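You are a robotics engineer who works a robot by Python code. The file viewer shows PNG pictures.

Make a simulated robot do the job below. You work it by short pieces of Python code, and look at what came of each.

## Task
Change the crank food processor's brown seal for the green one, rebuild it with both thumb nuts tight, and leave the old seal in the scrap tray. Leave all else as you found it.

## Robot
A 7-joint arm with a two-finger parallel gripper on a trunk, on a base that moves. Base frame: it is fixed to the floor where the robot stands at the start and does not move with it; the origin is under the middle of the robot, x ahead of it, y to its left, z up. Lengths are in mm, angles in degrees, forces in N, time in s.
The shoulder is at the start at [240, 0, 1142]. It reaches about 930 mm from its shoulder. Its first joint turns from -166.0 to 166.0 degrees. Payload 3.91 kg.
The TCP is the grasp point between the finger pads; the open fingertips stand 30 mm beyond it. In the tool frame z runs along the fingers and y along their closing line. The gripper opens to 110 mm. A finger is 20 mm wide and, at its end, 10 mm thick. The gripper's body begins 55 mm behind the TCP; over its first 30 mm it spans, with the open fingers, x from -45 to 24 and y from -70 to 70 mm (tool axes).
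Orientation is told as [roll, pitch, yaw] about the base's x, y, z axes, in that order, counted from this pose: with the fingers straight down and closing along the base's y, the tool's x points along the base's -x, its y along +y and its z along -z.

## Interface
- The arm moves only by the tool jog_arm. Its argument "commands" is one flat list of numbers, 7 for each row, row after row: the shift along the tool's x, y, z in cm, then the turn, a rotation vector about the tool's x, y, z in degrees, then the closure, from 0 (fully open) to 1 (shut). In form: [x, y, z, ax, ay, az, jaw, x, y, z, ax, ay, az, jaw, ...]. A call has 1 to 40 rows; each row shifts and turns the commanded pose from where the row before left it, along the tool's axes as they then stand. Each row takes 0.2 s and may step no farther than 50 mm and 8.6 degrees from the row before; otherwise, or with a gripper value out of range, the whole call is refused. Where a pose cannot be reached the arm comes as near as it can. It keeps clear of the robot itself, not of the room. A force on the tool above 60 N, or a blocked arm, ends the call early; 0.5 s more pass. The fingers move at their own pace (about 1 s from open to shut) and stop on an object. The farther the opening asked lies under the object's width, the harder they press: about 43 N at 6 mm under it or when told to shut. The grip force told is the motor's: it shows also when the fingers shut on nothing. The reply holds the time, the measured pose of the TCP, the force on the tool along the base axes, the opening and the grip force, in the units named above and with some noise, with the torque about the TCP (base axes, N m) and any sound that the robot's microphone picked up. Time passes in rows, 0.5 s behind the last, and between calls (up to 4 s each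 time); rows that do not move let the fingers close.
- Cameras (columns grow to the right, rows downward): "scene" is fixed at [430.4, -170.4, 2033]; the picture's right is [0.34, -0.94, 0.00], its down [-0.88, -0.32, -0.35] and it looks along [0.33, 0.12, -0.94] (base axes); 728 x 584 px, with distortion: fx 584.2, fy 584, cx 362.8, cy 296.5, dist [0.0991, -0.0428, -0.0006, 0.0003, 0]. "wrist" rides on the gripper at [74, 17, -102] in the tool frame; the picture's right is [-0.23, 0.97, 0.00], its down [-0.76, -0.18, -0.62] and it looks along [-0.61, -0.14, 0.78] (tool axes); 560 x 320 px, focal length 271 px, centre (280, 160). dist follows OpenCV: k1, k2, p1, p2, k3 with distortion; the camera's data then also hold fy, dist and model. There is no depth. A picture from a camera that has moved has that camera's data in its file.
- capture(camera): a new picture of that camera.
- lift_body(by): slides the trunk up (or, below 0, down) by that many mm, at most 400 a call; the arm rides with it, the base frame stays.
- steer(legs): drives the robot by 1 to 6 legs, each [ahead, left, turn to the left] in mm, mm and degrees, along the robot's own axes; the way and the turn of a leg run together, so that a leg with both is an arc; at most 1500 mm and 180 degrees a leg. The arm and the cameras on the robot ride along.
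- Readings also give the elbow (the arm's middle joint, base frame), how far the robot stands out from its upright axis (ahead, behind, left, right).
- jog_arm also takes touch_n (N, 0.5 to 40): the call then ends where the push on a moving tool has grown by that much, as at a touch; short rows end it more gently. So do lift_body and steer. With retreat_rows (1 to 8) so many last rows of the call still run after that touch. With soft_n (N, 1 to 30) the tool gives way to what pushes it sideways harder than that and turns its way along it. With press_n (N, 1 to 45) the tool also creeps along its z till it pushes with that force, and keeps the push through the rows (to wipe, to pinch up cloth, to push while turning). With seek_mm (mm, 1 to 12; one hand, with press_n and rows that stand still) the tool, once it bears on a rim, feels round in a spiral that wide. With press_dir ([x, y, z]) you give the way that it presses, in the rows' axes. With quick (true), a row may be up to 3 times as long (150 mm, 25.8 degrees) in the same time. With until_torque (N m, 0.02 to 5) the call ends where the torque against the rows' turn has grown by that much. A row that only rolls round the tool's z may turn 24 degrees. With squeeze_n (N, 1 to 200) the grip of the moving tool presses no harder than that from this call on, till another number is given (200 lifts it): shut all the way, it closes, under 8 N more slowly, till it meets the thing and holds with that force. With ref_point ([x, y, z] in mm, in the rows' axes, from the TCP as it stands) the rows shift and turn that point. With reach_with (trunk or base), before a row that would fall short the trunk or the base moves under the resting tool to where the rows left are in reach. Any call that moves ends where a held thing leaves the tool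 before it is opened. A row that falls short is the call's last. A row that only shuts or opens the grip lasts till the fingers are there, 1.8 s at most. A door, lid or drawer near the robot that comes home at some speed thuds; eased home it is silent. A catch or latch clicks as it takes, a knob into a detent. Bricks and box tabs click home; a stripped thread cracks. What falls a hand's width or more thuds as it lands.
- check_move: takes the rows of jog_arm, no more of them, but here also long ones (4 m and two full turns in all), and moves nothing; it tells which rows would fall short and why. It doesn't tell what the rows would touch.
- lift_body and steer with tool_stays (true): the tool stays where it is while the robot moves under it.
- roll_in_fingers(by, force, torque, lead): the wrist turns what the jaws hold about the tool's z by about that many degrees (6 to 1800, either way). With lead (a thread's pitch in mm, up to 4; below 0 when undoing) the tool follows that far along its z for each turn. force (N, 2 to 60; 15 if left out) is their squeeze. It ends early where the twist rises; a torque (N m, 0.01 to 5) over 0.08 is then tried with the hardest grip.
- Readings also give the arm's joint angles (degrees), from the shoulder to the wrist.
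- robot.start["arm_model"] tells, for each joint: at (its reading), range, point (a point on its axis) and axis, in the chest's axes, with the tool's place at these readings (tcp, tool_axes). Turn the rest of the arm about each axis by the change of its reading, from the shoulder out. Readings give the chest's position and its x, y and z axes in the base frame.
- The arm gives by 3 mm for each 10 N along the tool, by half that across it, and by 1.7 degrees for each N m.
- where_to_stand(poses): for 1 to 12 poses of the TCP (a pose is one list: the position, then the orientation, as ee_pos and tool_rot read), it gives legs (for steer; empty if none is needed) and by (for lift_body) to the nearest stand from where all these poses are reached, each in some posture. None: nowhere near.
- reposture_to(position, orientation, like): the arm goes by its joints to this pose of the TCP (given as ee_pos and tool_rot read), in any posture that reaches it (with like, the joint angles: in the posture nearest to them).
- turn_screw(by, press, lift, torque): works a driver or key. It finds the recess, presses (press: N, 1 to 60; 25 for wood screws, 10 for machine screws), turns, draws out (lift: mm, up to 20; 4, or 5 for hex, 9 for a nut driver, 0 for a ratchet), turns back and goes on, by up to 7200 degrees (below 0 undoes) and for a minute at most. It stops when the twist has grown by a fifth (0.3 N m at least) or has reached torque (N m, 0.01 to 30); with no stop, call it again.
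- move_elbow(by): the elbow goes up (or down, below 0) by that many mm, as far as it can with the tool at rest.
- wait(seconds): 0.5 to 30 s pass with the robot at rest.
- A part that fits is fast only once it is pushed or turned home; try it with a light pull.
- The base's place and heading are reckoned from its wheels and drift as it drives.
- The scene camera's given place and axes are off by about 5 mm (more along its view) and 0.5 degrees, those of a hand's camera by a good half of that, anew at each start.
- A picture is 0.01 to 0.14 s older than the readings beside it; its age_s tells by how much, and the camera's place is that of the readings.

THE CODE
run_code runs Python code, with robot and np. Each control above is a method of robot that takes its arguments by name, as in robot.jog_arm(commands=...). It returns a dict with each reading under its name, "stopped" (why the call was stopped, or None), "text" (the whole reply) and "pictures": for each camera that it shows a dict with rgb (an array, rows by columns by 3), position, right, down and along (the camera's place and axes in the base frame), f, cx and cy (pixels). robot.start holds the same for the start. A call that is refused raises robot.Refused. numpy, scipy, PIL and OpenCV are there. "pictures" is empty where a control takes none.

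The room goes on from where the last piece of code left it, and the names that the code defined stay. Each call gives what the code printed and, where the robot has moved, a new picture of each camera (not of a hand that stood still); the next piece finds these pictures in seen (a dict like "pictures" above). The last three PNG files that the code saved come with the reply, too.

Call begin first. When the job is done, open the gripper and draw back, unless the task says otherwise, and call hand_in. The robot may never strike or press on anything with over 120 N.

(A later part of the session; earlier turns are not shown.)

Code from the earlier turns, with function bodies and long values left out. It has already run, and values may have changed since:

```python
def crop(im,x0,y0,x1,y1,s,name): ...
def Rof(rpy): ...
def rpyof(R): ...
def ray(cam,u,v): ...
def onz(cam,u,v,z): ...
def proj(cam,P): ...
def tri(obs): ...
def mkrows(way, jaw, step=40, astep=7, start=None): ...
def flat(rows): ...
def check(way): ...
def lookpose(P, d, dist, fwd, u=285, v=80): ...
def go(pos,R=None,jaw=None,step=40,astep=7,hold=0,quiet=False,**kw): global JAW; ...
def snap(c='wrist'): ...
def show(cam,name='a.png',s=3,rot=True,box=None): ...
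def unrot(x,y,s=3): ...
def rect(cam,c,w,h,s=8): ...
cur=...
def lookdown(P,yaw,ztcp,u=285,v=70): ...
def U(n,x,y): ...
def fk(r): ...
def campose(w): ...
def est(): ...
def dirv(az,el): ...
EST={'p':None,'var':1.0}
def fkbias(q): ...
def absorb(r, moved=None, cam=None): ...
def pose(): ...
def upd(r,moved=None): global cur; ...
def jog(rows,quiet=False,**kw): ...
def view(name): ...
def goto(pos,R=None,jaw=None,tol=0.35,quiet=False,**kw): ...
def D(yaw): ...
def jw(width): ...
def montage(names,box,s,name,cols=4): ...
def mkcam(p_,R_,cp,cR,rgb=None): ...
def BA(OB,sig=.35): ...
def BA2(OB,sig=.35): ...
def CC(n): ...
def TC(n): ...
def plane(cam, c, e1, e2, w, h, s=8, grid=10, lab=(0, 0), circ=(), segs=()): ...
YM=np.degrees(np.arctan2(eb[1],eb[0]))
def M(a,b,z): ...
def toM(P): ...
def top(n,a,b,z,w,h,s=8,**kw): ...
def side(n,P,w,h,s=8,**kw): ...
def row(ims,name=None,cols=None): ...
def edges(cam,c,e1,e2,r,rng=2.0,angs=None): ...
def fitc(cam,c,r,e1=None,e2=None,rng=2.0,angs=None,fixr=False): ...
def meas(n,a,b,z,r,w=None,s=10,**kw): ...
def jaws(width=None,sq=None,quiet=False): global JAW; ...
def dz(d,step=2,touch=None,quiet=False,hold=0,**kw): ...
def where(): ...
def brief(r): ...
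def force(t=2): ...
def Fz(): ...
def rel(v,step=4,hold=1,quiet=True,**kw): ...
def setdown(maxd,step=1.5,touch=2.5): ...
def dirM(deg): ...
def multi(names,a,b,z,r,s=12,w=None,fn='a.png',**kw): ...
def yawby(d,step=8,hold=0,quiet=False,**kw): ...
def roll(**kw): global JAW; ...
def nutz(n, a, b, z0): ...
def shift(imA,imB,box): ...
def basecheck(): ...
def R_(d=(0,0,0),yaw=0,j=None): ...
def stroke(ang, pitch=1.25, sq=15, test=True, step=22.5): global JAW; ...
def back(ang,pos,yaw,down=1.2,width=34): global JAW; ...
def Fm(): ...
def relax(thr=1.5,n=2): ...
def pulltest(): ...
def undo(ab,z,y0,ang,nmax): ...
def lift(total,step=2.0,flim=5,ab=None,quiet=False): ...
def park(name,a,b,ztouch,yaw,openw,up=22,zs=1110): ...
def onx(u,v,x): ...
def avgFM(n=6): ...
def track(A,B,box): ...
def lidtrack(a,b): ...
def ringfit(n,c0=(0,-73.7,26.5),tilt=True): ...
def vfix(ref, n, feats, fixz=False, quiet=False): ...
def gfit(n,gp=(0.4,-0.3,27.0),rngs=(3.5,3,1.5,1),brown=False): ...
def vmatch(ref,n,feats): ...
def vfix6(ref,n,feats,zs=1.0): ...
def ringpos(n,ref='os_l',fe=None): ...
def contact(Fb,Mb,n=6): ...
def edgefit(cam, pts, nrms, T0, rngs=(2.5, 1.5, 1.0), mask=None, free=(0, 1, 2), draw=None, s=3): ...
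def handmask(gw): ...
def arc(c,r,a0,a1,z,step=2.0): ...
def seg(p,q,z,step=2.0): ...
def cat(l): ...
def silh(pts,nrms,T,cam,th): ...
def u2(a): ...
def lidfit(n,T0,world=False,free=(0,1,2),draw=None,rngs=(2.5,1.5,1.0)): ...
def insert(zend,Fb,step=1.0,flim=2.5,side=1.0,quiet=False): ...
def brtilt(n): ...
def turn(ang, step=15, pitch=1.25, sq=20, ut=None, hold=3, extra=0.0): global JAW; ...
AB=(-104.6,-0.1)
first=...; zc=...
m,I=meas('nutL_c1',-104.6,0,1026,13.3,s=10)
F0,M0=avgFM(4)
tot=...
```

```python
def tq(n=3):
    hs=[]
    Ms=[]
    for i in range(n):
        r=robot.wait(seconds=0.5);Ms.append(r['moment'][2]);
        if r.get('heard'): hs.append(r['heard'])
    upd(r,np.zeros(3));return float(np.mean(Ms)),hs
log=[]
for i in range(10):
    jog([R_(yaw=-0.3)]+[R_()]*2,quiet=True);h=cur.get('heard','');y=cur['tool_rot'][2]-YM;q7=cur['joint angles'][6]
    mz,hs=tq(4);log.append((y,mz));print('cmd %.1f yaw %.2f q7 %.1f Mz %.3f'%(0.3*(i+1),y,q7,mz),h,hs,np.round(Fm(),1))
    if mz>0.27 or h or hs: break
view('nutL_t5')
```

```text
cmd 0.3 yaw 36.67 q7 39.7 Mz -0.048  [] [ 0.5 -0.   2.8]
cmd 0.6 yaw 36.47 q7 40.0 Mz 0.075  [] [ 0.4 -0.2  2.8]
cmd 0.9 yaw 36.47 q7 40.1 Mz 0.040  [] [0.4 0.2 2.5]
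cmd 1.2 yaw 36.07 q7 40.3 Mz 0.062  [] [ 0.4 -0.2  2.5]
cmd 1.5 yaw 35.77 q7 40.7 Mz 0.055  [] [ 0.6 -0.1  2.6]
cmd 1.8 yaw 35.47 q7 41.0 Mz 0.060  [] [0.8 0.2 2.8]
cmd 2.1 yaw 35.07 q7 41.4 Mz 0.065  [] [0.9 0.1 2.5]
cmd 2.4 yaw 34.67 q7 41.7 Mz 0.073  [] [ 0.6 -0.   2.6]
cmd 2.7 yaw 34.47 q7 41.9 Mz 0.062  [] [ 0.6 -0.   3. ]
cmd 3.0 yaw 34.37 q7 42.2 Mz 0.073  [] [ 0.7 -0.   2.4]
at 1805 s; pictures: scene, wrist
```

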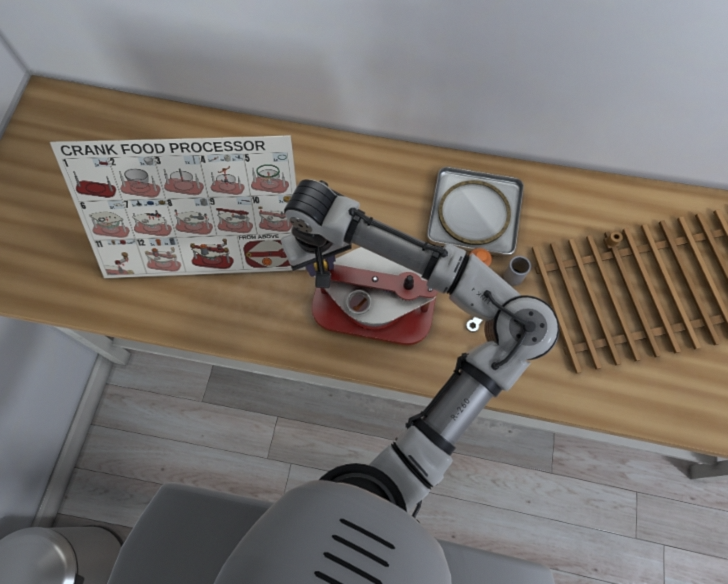

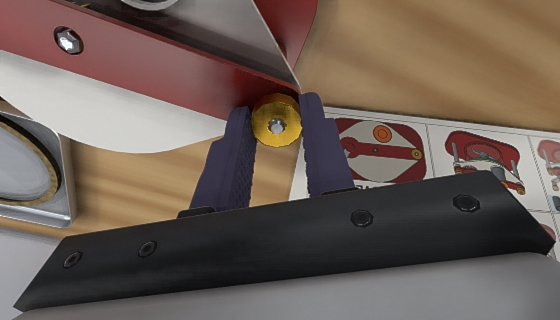

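```python
def creep(nmax,step,lim,pitch=1.25):
    for i in range(nmax):
        jog([R_((0,0,0),yaw=-step/2)]*2+[R_()]*1,quiet=True);h=cur.get('heard','');y=(cur['tool_rot'][2]-YM+90)%360-90;q7=cur['joint angles'][6];m1=cur['moment'][2];st=cur['stopped']
        mz,hs=tq(2);print('yaw %.1f q7 %.1f Mz now %.2f later %.3f'%(y,q7,m1,mz),h,hs,np.round(Fm(),1),cur['grip_width'])
        if max(mz,m1-0.03)>lim or h or hs or st: return True
        relax(2.0,1)
    return False
print(creep(22,2,0.2))
view('nutL_t6')
montage(['nutL_t5','nutL_t6'],(220,50,340,170),5,'m2.png',3)
```

```text
yaw 32.3 q7 44.1 Mz now 0.15 later 0.080  [] [0.5 2.6 2.7] 26.0
yaw 30.5 q7 45.9 Mz now 0.17 later 0.090  [] [-2.4 -1.2  0.4] 26.0
yaw 28.4 q7 48.0 Mz now 0.22 later 0.115  [] [ 0.2 -0.4  2.4] 26.0
yaw 26.4 q7 50.0 Mz now 0.19 later 0.115  [] [ 0.6 -2.5  2.9] 26.0
yaw 24.4 q7 51.9 Mz now 0.18 later 0.105  [] [0.3 0.5 2.7] 26.0
yaw 22.4 q7 53.8 Mz now 0.21 later 0.100  [] [0.2 0.5 2.8] 26.0
yaw 20.5 q7 55.8 Mz now 0.23 later 0.120  [] [ 0.6 -2.4  3. ] 26.0
yaw 18.5 q7 57.6 Mz now 0.17 later 0.105  [] [-0.3  0.6  3.2] 26.0
yaw 16.4 q7 59.6 Mz now 0.22 later 0.115  [] [0.1 0.4 2.9] 26.0
yaw 14.6 q7 61.6 Mz now 0.19 later 0.100  [] [0.1 0.1 2.7] 26.0
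yaw 12.5 q7 63.5 Mz now 0.20 later 0.145  [] [-0.1  0.1  3. ] 26.0
yaw 10.3 q7 65.7 Mz now 0.21 later 0.095  [] [ 0.2 -0.   2.6] 26.0
yaw 8.6 q7 67.4 Mz now 0.21 later 0.200  [] [ 0.1 -0.1  2.2] 26.0
yaw 6.6 q7 69.4 Mz now 0.21 later 0.100  [] [ 0.5 -0.1  2.7] 26.0
yaw 4.4 q7 71.6 Mz now 0.21 later 0.130  [] [2.8 1.7 0.5] 26.0
yaw 2.7 q7 73.3 Mz now 0.22 later 0.135  [] [0.6 0.3 2.8] 26.0
yaw 0.4 q7 75.3 Mz now 0.26 later 0.110  [] [0.2 0.7 2.5] 26.0
True
at 1838 s; pictures: scene, wrist, m2.png
```

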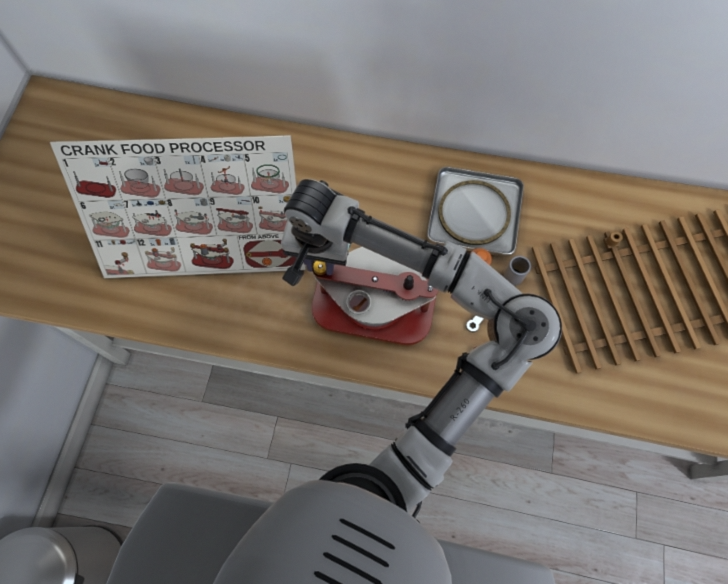

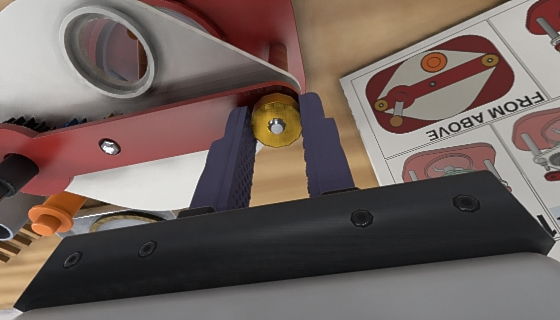

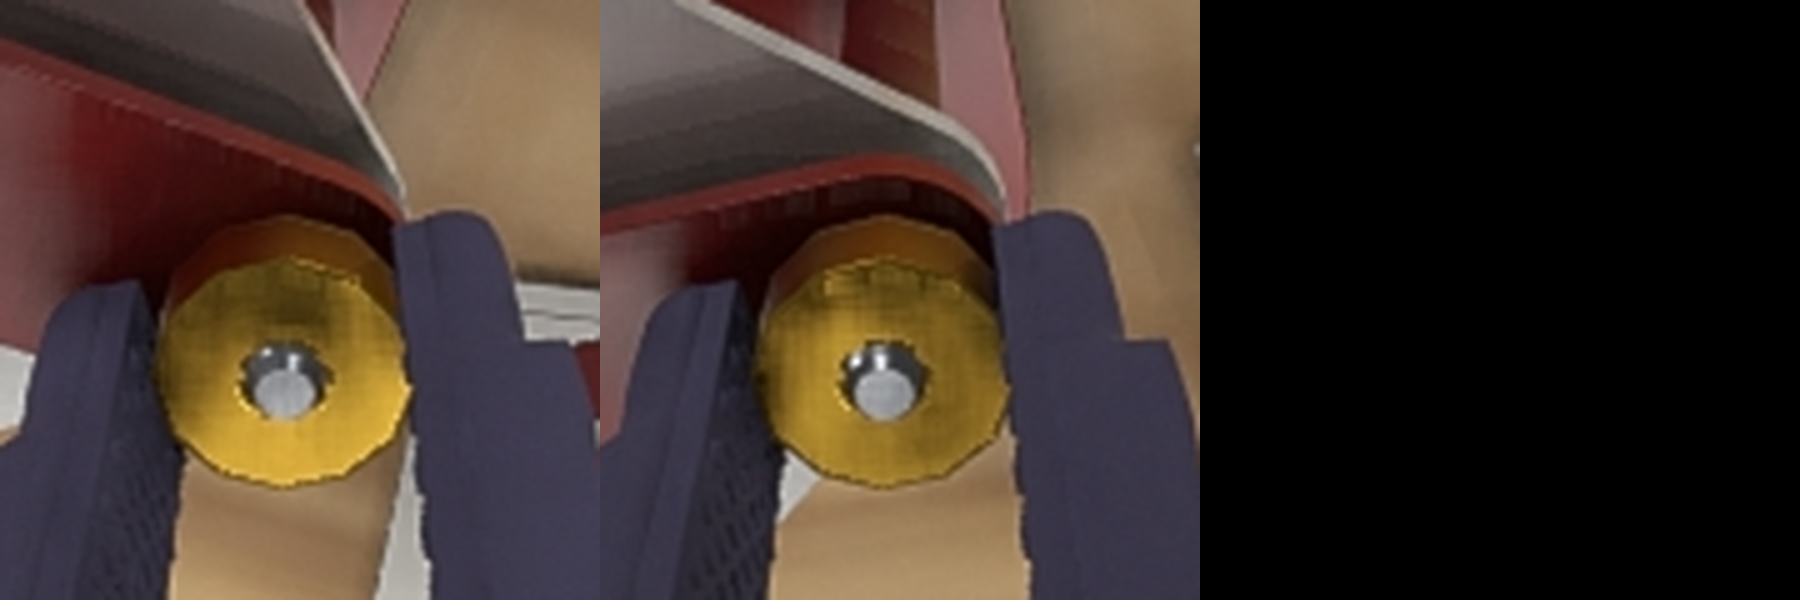

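```python
jaws(38)
dz(25,step=5,hold=1);view('nutL_done')
basecheck()
go(M(-105,0,1125),D(YM),quiet=True)
go(M(300.9,11.3,1125),D(YM),quiet=True)
goto(M(300.9,11.3,960),D(YM),quiet=True)
goto(M(300.9,11.3,934.9),D(YM),step=8);view('nutR_a')
m,I=meas('nutR_a',301,11.3,894,13.3,s=12)
m2,I2=meas('pk_nutR',301,11.3,894,13.3,s=12)
row([I,I2],'m.png')
```

```text
M [-103.7, 0.4, 1045.2] rot [0.3, 0.2, 9.3] F [-1.3, 0.3, 0.7] Fm [-0.06, 0.41, 1.01] Mo [0.0, -0.01, -0.04] w 38.2 gf 0.1  
M [-104.0, 0.3, 1069.8] rot [0.3, 0.2, 9.3] F [0.5, -0.4, -0.2] Fm  Mo [0.0, -0.02, 0.04] w 38.2 gf 0.0  
base shift L ([-0.05, -0.17], 0.98) R ([0.09, 0.01], 0.999)
M [300.8, 11.5, 935.0] rot [-0.1, 0.0, 9.2] F [0.1, -0.2, -0.4] Fm  Mo [-0.01, 0.01, 0.0] w 38.2 gf 0.2  
nutR_a centre [301.58, 10.97, 894.0] r 13.29 res 0.19
pk_nutR centre [300.96, 10.3, 894.0] r 13.30 res 0.17
at 1850 s; pictures: scene, wrist, m.png
```

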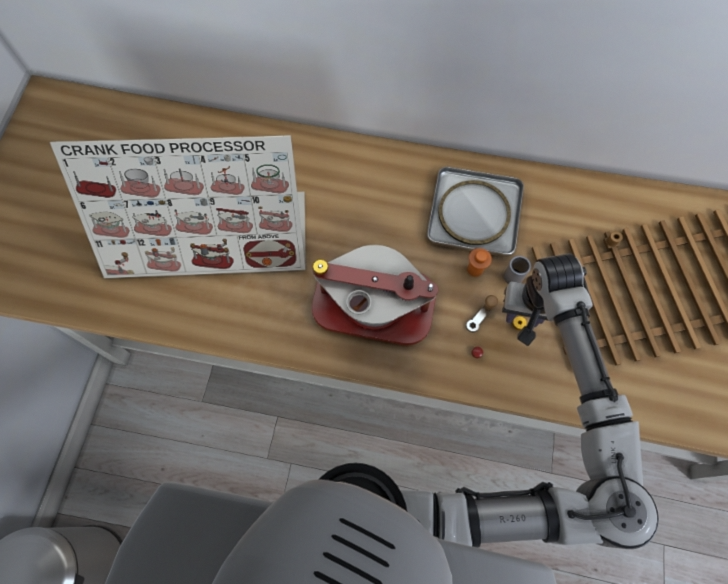

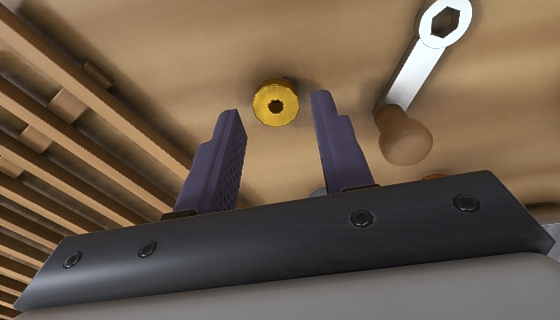

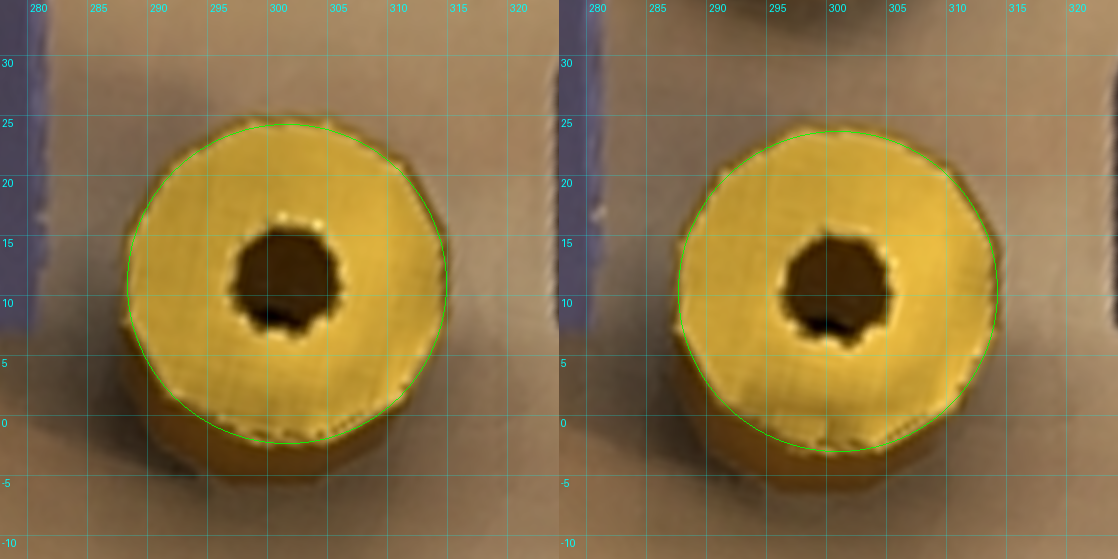

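```python
goto(M(301.4,11.0,920),D(YM),step=8,quiet=True)
goto(M(301.4,11.0,913.2),D(YM),step=3)
jaws(sq=20)
dz(15,step=4,hold=2);view('nutR_l')
go(M(301,11,1125),D(YM),quiet=True)
go(M(200,5,1125),D(YM+70),quiet=True)
go(M(105,-0.2,1125),D(YM+135),quiet=True)
goto(M(105,-0.2,1090),D(YM+135),step=12,quiet=True)
goto(M(105,-0.2,1085.2),D(YM+135),step=3);view('nutR_f')
goto(M(105,-0.2,1066),D(YM+135),step=4);view('nutR_h')
montage(['nR_h','nR0','nR_e','nutR_l','nutR_f','nutR_h'],(220,50,340,170),5,'m2.png',3)
montage(['nR0','nR_e','nutR_f','nutR_h'],(80,0,480,200),2,'m.png',2)
print(cur['joint angles'])
```

```text
M [301.4, 10.9, 912.9] rot [0.0, 0.0, 9.2] F [0.1, -0.2, -0.1] Fm  Mo [-0.05, -0.01, -0.01] w 38.2 gf 0.1  
M [301.7, 10.9, 912.9] rot [0.0, 0.0, 9.2] F [-0.3, 0.9, 0.2] Fm [-0.18, -0.16, 0.11] Mo [0.0, 0.01, 0.0] w 26.1 gf 20.8  
M [301.9, 10.9, 927.6] rot [0.0, 0.0, 9.2] F [0.2, 0.1, -0.5] Fm [-0.06, -0.04, -0.4] Mo [0.0, 0.02, 0.01] w 26.1 gf 21.7  
M [105.0, -0.1, 1085.3] rot [-0.2, 0.0, 144.0] F [-0.2, 0.4, -0.1] Fm  Mo [-0.03, 0.02, 0.01] w 26.1 gf 21.5  
M [105.3, -0.1, 1066.1] rot [0.2, -0.3, 144.6] F [-0.7, 0.5, -0.4] Fm  Mo [-0.01, 0.05, 0.01] w 26.1 gf 21.0  
[67.0, 101.9, -77.4, 115.7, 106.5, -96.1, -84.8]
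at 1869 s; pictures: scene, wrist, m2.png, m.png
```

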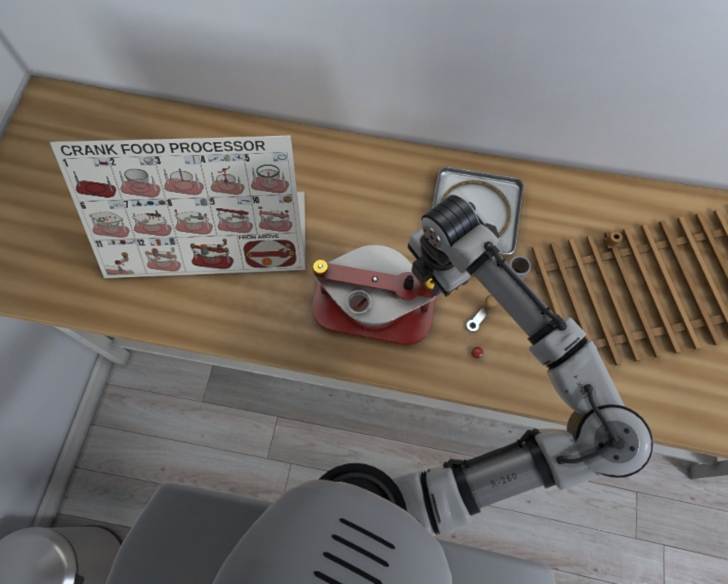

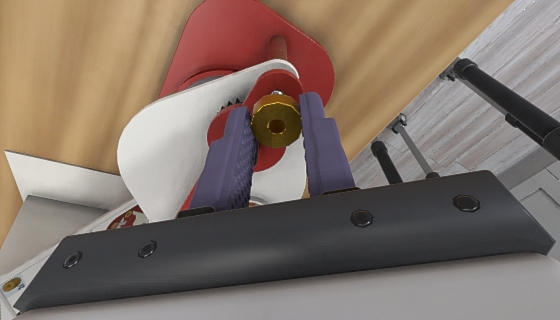

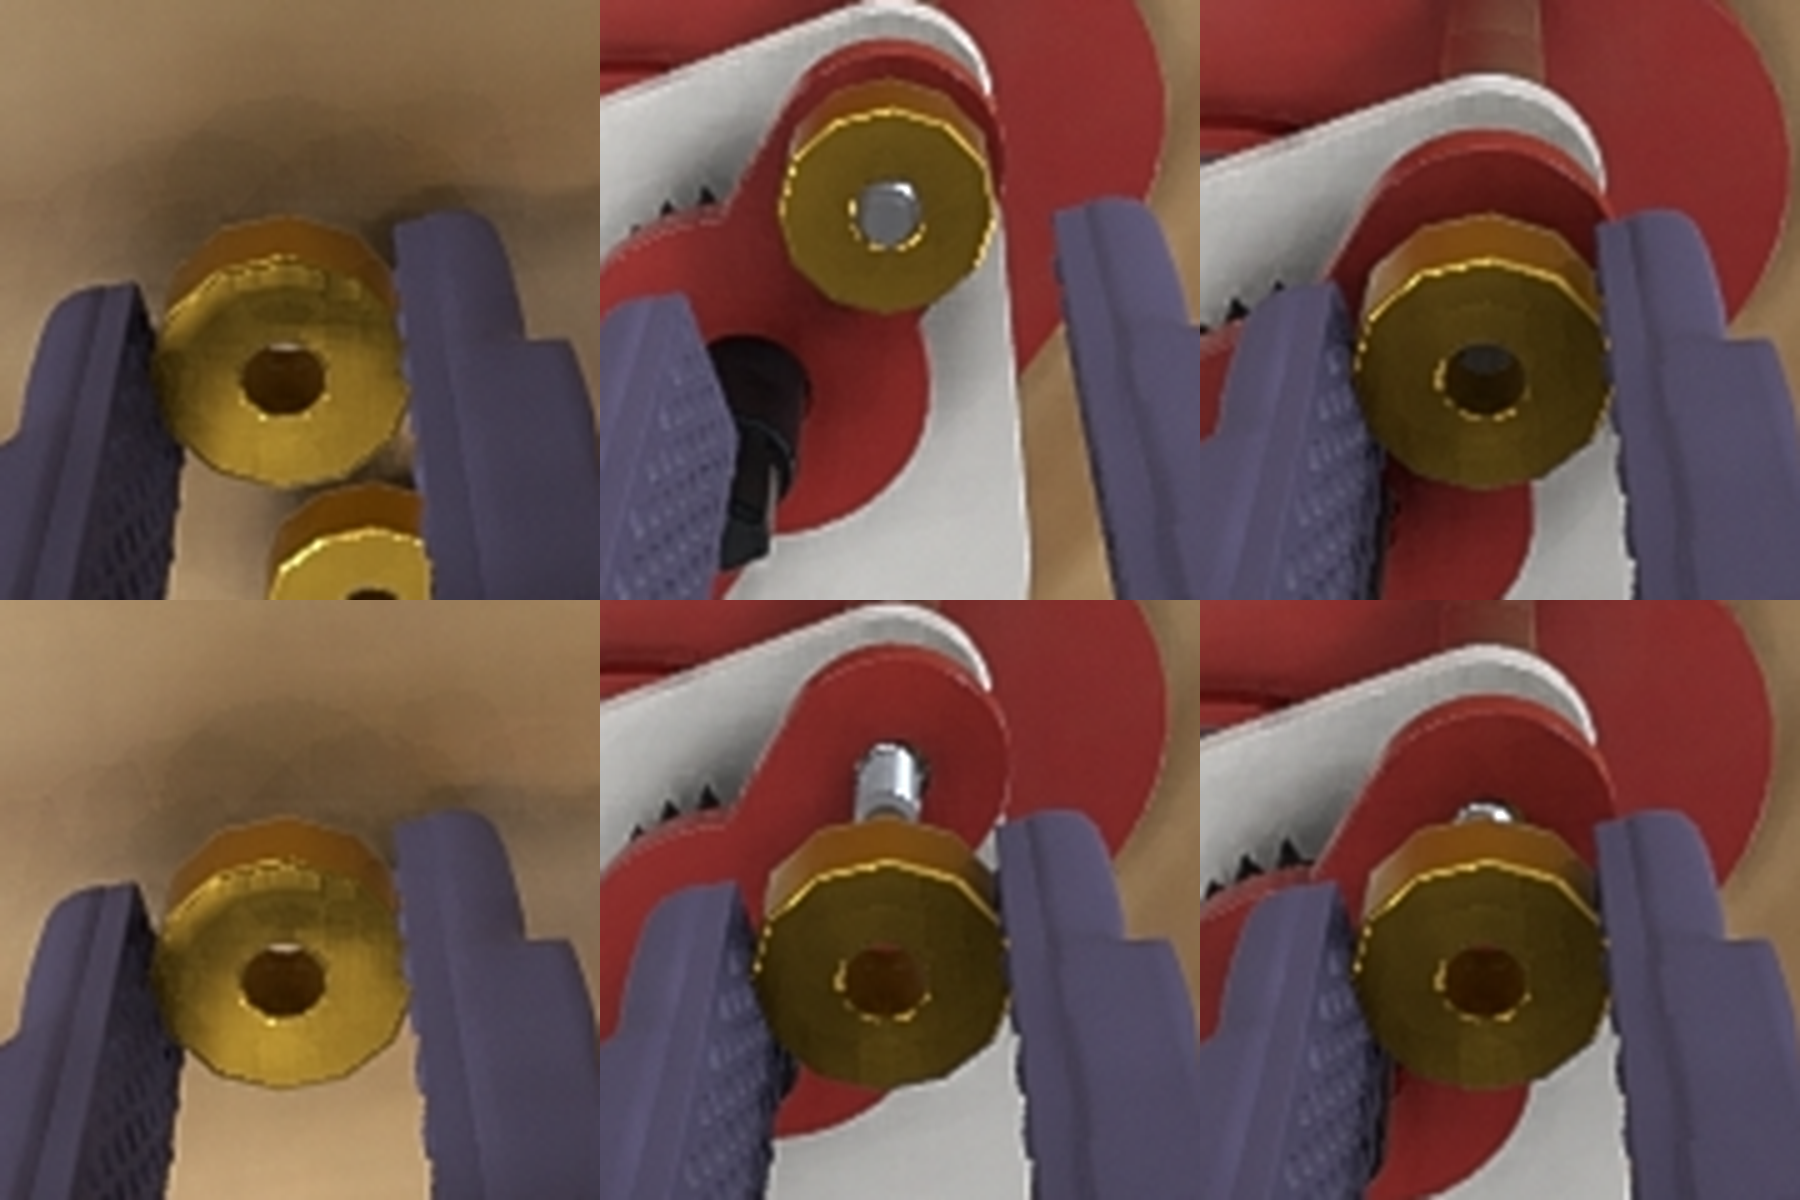

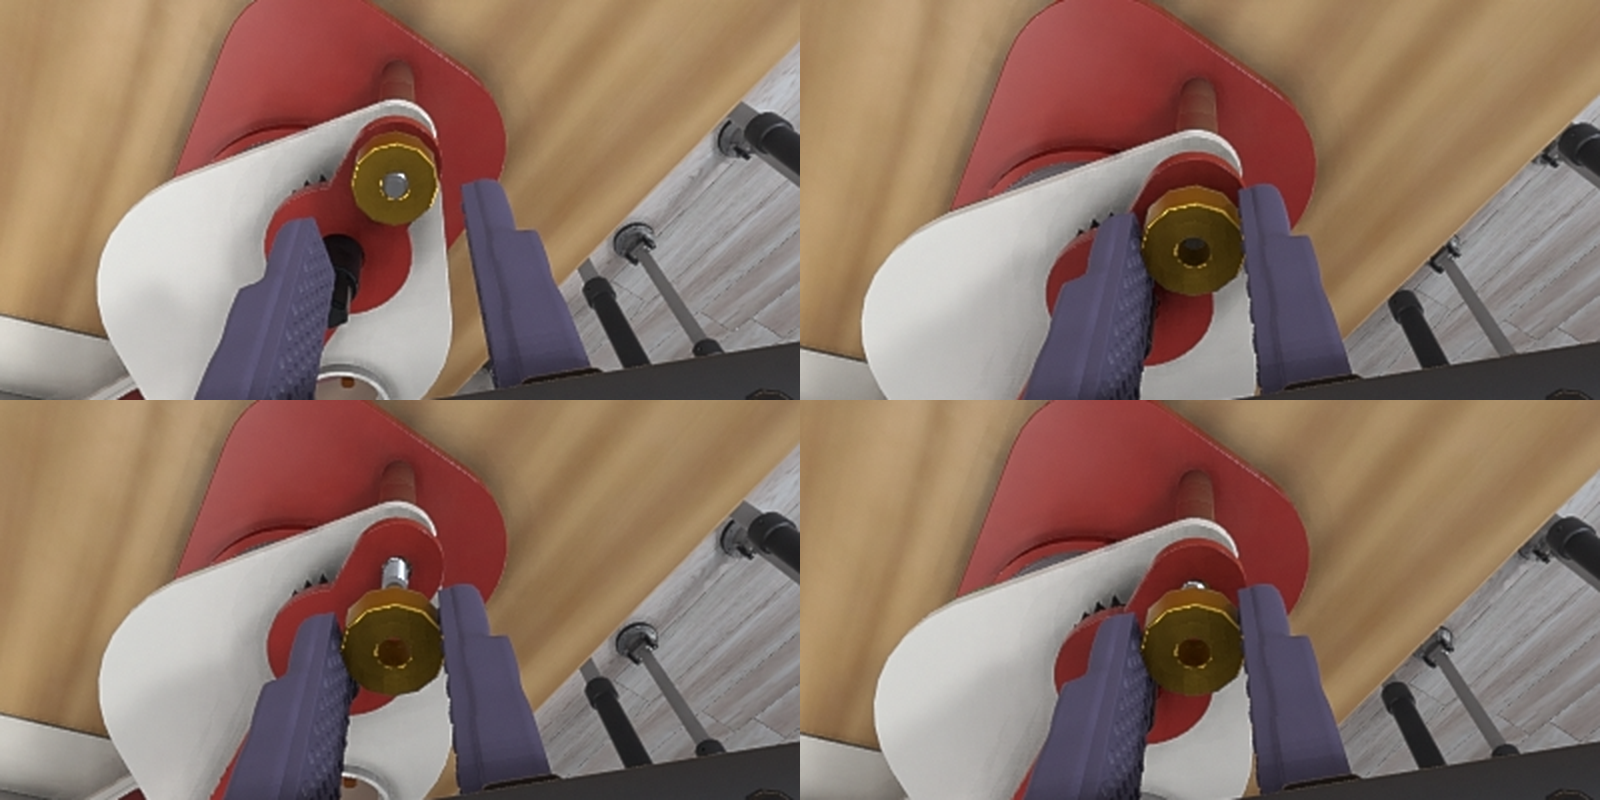

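```python
vfix6('nR_e','nutR_h',[(277,48,8,892),(325,55,10,892),(185,90,10,900),(120,150,10,993),(278,70,8,993)])
rel((-0.1,0,-2),hold=2)
Fb,Mb=avgFM(3)
ok=insert(1056,Fb,step=1.2,flim=2.0)
if ok: ok=insert(1047,Fb,step=0.8,flim=2.0)
view('nutR_i')
if 1048.5<EST['p'][2]<1052:
    turn(-45,ut=0.15);relax();turn(-45,ut=0.15)
    view('nutR_t1')
    print(pulltest(),Fz())
    montage(['nR_e','nutR_i','nutR_t1'],(220,50,340,170),5,'m2.png',3)
```

```text
visual TCP [106.59, 0.43, 1067.19] est [105.34, -0.11, 1066.09] drot [0.24, 0.17, 0.0] res [-0.  -0.5  0.5  0.3 -2.3  0.9  0.1 -0.1 -0.  -0. ]
   [105.7, -0.3, 1062.4] [0.2, -0.3, 144.6] dF [-0.2, -0.5, -0.0] M [0.0, 0.03, -0.02]  
   [105.8, -0.2, 1061.1] [0.2, -0.3, 144.6] dF [-0.0, -0.4, 0.2] M [0.02, -0.02, -0.05]  
   [105.8, -0.3, 1060.0] [0.2, -0.3, 144.6] dF [-0.1, -0.2, -0.2] M [0.01, -0.01, -0.02]  
   [105.8, -0.1, 1058.6] [0.2, -0.3, 144.6] dF [-0.3, -0.4, 0.1] M [0.02, -0.02, 0.01]  
   [105.5, -0.2, 1057.2] [0.2, -0.3, 144.6] dF [-0.2, -0.3, -0.4] M [0.04, 0.04, 0.03]  
   [105.3, -0.3, 1056.1] [0.2, -0.3, 144.6] dF [-0.3, -0.3, -0.1] M [0.0, 0.02, -0.01]  
   [105.3, -0.5, 1055.2] [0.2, -0.3, 144.6] dF [-0.2, 0.4, 0.0] M [-0.03, -0.03, 0.0]  
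   [105.3, -0.7, 1054.4] [0.2, -0.3, 144.6] dF [-0.2, -0.3, 0.1] M [0.02, -0.03, 0.01]  
   [105.3, -0.6, 1053.4] [0.2, -0.3, 144.6] dF [0.0, -0.2, -0.0] M [-0.03, 0.0, 0.03]  
   [105.2, -0.7, 1052.5] [0.2, -0.3, 144.6] dF [-0.3, -0.4, 0.4] M [-0.01, 0.0, 0.0]  
   [105.1, -0.8, 1051.9] [0.2, -0.3, 144.6] dF [-0.2, -0.4, 0.1] M [0.02, -0.01, 0.02]  
   [105.1, -0.7, 1051.1] [0.2, -0.2, 144.6] dF [-0.0, 0.1, 0.0] M [0.01, -0.01, 0.03]  
   [105.0, -0.7, 1050.5] [0.2, -0.2, 144.6] dF [-0.2, 0.3, 0.4] M [0.01, 0.01, 0.02]  
   [105.0, -0.5, 1049.8] [0.2, -0.2, 144.5] dF [0.5, 0.8, 0.5] M [0.01, -0.05, 0.0]  
   [105.2, -0.4, 1049.3] [0.2, -0.2, 144.5] dF [0.5, 0.0, 3.2] M [-0.03, -0.04, 0.01]  
  turn [105.3, 0.6, 1050.6] yaw 90.0 [0.1, -0.3] F [0.7, 0.9, 2.9] M [0.0, 0.02, 0.05] w 26.1  
  turn [104.8, 0.1, 1049.8] yaw 44.9 [0.1, -0.4] F [-0.4, 3.1, 2.8] M [0.02, -0.03, 0.01] w 26.1  
(False, 1.8) -2.67
at 1893 s; pictures: scene, wrist, m2.png
```

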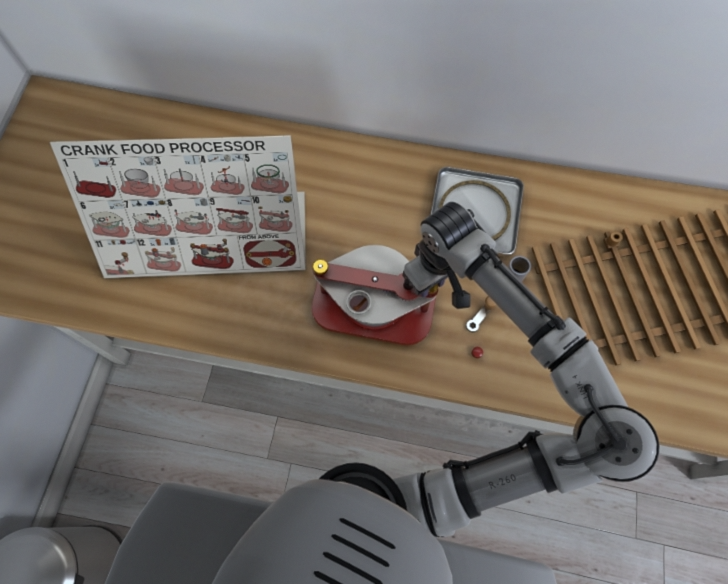

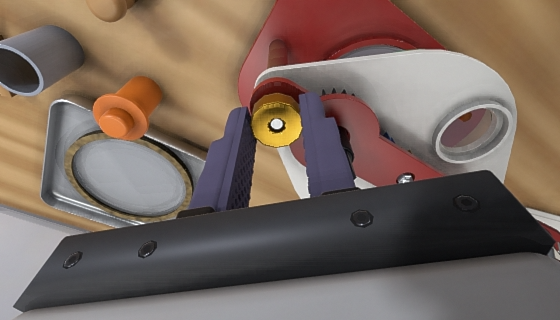

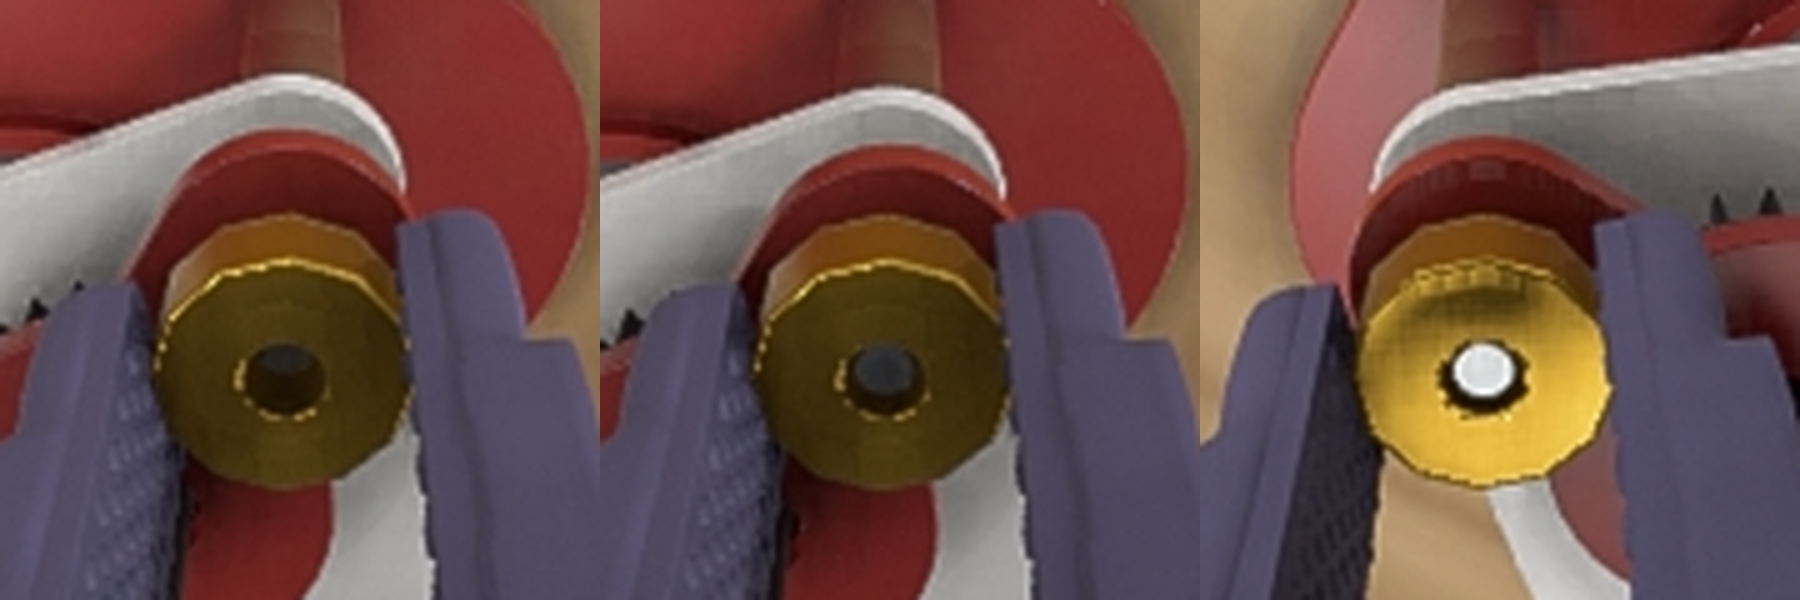

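```python
AB=(105.0,-0.2)
zc=1050.2;totR=90
first=True
for i in range(14):
    back(-90,M(*AB,zc),YM+135,down=1.2 if first else 0);first=False
    jaws(sq=20,quiet=True)
    turn(-90,step=15,ut=0.15)
    if cur['stopped']: break
    zc-=0.3125;totR+=90
    if cur['moment'][2]>0.1: break
print(totR,zc);view('nutR_t2');print(cur['joint angles'])
montage(['nutR_t1','nutR_t2','nR_g'],(220,50,340,170),5,'m2.png',3)
```

```text
turn [104.8, 0.7, 1050.6] yaw 44.7 [0.1, -0.1] F [-2.2, 2.6, 0.3] M [0.02, -0.02, 0.04] w 26.2  
  turn [105.4, -0.2, 1048.9] yaw 44.9 [0.1, -0.2] F [-0.3, 2.8, -0.2] M [0.0, -0.21, 0.04] w 26.4  
  turn [104.8, 0.2, 1049.8] yaw 45.0 [0.2, -0.1] F [1.0, -3.0, 0.4] M [-0.04, -0.04, 0.01] w 26.2  
  turn [105.3, -0.2, 1049.1] yaw 44.9 [-0.2, 0.0] F [0.3, 0.5, 2.8] M [0.05, 0.01, 0.02] w 26.5  
  turn [105.1, -0.4, 1048.5] yaw 44.8 [-0.2, -0.1] F [0.8, -0.3, -0.0] M [0.01, -0.01, -0.04] w 26.6  
  turn [106.5, -0.3, 1048.4] yaw 44.7 [0.2, 0.1] F [3.9, -5.0, 0.8] M [-0.19, 0.06, 0.03] w 26.1  
  turn [105.9, -0.4, 1048.3] yaw 45.1 [-0.2, -0.4] F [-0.2, 0.6, 2.8] M [0.04, 0.01, -0.01] w 26.3  
  turn [105.2, -0.4, 1047.4] yaw 44.3 [-0.2, -0.4] F [-0.3, 0.9, 2.9] M [0.03, 0.02, 0.03] w 26.3  
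  turn [105.1, -0.1, 1048.1] yaw 45.1 [-0.3, 0.3] F [0.9, -3.9, 2.2] M [-0.04, 0.07, -0.02] w 26.5  
  turn [105.0, -0.1, 1046.4] yaw 45.1 [-0.1, 0.0] F [2.9, -0.4, 0.4] M [-0.02, -0.01, 0.04] w 26.4  
  turn [104.8, -0.5, 1047.0] yaw 45.2 [0.2, -0.2] F [-2.8, 1.0, 0.4] M [0.0, -0.22, 0.01] w 26.4  
  turn [105.4, -0.5, 1045.5] yaw 44.8 [-0.2, 0.3] F [3.7, -2.8, 1.2] M [-0.05, 0.0, -0.03] w 26.5  
  turn [105.2, -0.3, 1044.8] yaw 44.8 [0.0, -0.1] F [0.0, 0.1, -0.3] M [0.0, 0.0, -0.02] w 26.2  
  turn [104.9, 1.3, 1045.8] yaw 44.9 [0.0, 0.3] F [-0.1, 1.0, -0.3] M [0.03, 0.03, 0.0] w 26.2  
1350 1045.825
[67.4, 103.4, -80.9, 116.7, 106.1, -92.2, 5.5]
at 2000 s; pictures: scene, wrist, m2.png
```

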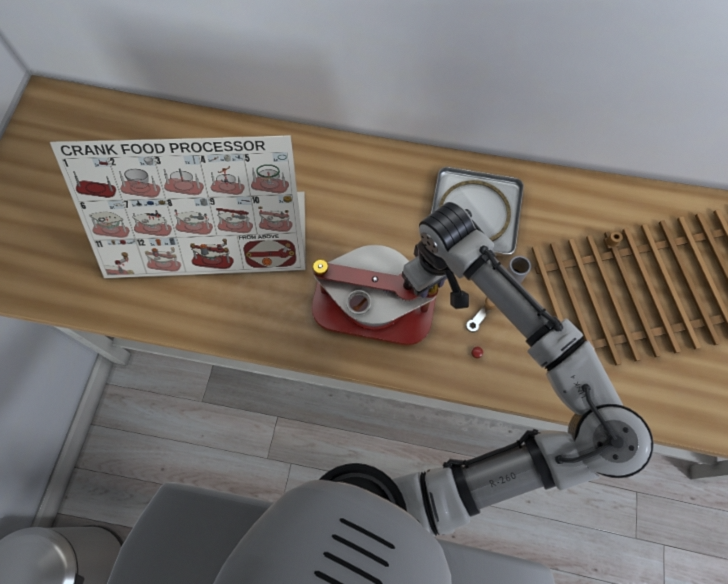

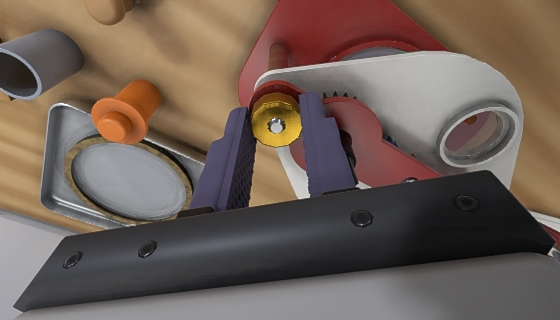

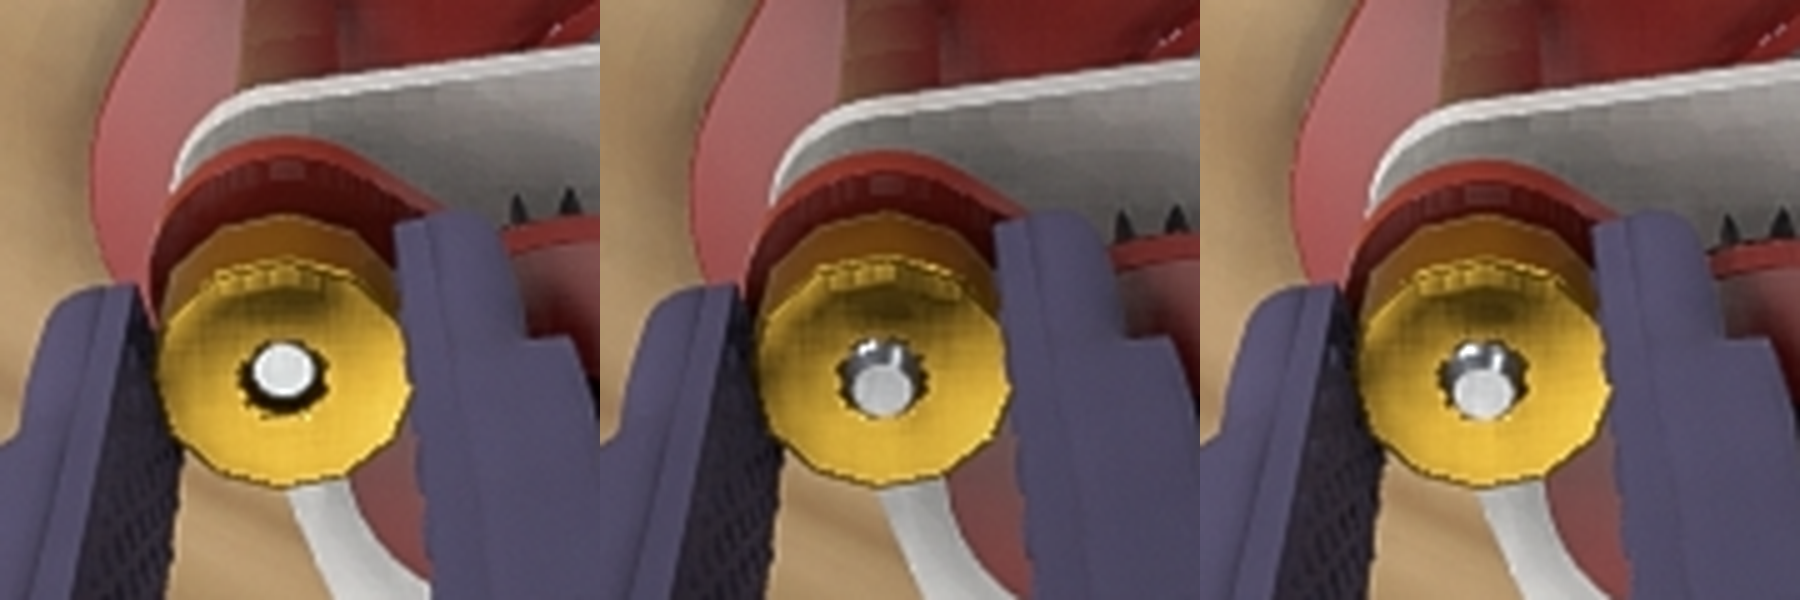

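```python
def creep2(nmax,step,lim,tot):
    ms=[]
    for i in range(nmax):
        n=max(2,int(np.ceil(step/2.5)))
        jog([R_((0,0,0),yaw=-step/n)]*(n-1)+[R_((0,0,0),yaw=-step/n)]+[R_()]*1,quiet=True);tot+=step
        h=cur.get('heard','');y=(cur['tool_rot'][2]-YM+90)%360-90;m1=cur['moment'][2];st=cur['stopped'];ms.append(m1)
        mz,hs=tq(1);print('tot %d yaw %.1f Mz now %.2f later %.2f'%(tot,y,m1,mz),h,hs,np.round(Fm(),1),cur['grip_width'])
        if np.mean(ms[-2:])>lim or h or hs or st: return True,tot
        relax(2.5,1)
    return False,tot
back(-90,M(*AB,1045.8),YM+135,down=0)
jaws(sq=40,quiet=True);relax(1.0)
done,totR=creep2(9,10,0.17,totR)
view('nutR_t3');print(done,totR)
```

```text
tot 1360 yaw 125.2 Mz now 0.08 later 0.03  [] [ 3.1  1.9 -0. ] 26.1
tot 1370 yaw 115.5 Mz now 0.01 later -0.01  [] [-1.5 -0.  -3.5] 26.1
tot 1380 yaw 105.3 Mz now 0.01 later 0.00  [] [-0.5  0.6 -0. ] 26.1
tot 1390 yaw 95.5 Mz now 0.02 later 0.03  [] [2.6 0.8 0.1] 26.1
tot 1400 yaw 85.2 Mz now 0.06 later 0.04  [] [-4.3  2.   0.4] 26.1
tot 1410 yaw 75.5 Mz now 0.05 later 0.04  [] [-0.6  0.2 -3.2] 26.1
tot 1420 yaw 65.1 Mz now 0.08 later 0.07  [] [-1.5  0.1 -1.4] 26.1
tot 1430 yaw 55.6 Mz now 0.09 later 0.07  [] [2.3 0.5 0.4] 26.1
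tot 1440 yaw 45.4 Mz now 0.13 later 0.08  [] [-0.4 -0.7 -2. ] 26.1
False 1440
at 2024 s; pictures: scene, wrist
```

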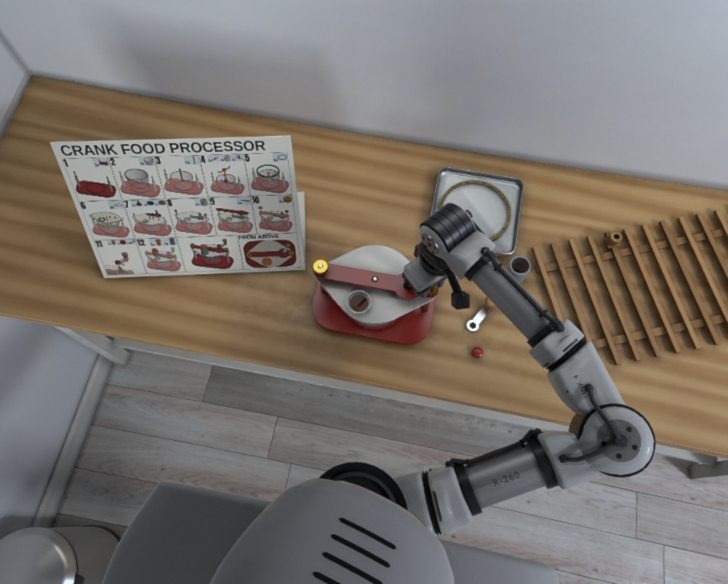

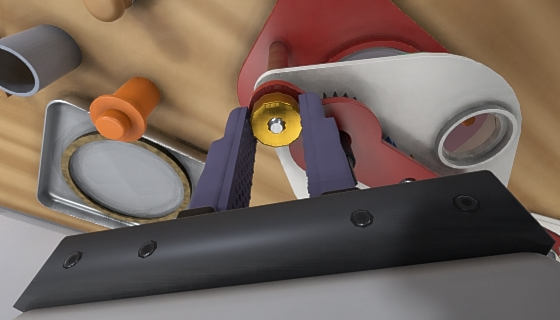

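```python
back(-90,M(*AB,1045.6),YM+135,down=0)
jaws(sq=40,quiet=True);relax(1.0)
done,totR=creep2(17,5,0.235,totR)
view('nutR_t4');print(done,totR)
montage(['nutR_t3','nutR_t4'],(220,50,340,170),5,'m2.png',3)
```

```text
tot 1445 yaw 130.5 Mz now 0.13 later 0.09  [] [0.2 0.1 2.5] 26.2
tot 1450 yaw 125.6 Mz now 0.14 later 0.09  [] [0.7 0.2 3. ] 26.2
tot 1455 yaw 120.4 Mz now 0.12 later 0.11  [] [ 1.1 -2.8  2.1] 26.2
tot 1460 yaw 115.4 Mz now 0.15 later 0.11  [] [ 0.  -0.1 -0.2] 26.2
tot 1465 yaw 110.4 Mz now 0.19 later 0.06  [] [-0.2  0.3  0.3] 26.2
tot 1470 yaw 105.5 Mz now 0.15 later 0.12  [] [ 0.4 -0.  -0.1] 26.2
tot 1475 yaw 100.8 Mz now 0.19 later 0.10  [] [ 0.2  0.1 -0.2] 26.2
tot 1480 yaw 95.7 Mz now 0.15 later 0.08  [] [0.2 0.2 0. ] 26.2
tot 1485 yaw 90.7 Mz now 0.20 later 0.12  [] [0.5 0.5 2.7] 26.2
tot 1490 yaw 85.5 Mz now 0.21 later 0.15  [] [0.6 0.2 2.5] 26.2
tot 1495 yaw 80.8 Mz now 0.22 later 0.13  [] [ 0.1 -0.  -0.2] 26.2
tot 1500 yaw 75.6 Mz now 0.21 later 0.13  [] [ 0.4 -0.1 -0.1] 26.2
tot 1505 yaw 70.5 Mz now 0.25 later 0.15  [] [ 0.2 -0.5  0.1] 26.2
tot 1510 yaw 65.4 Mz now 0.21 later 0.12  [] [ 0.2 -0.4  0.3] 26.2
tot 1515 yaw 60.6 Mz now 0.24 later 0.13  [] [ 0.5 -0.2  0.3] 26.2
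tot 1520 yaw 55.8 Mz now 0.25 later 0.16  [] [0.1 0.1 0.1] 26.2
True 1520
at 2052 s; pictures: scene, wrist, m2.png
```

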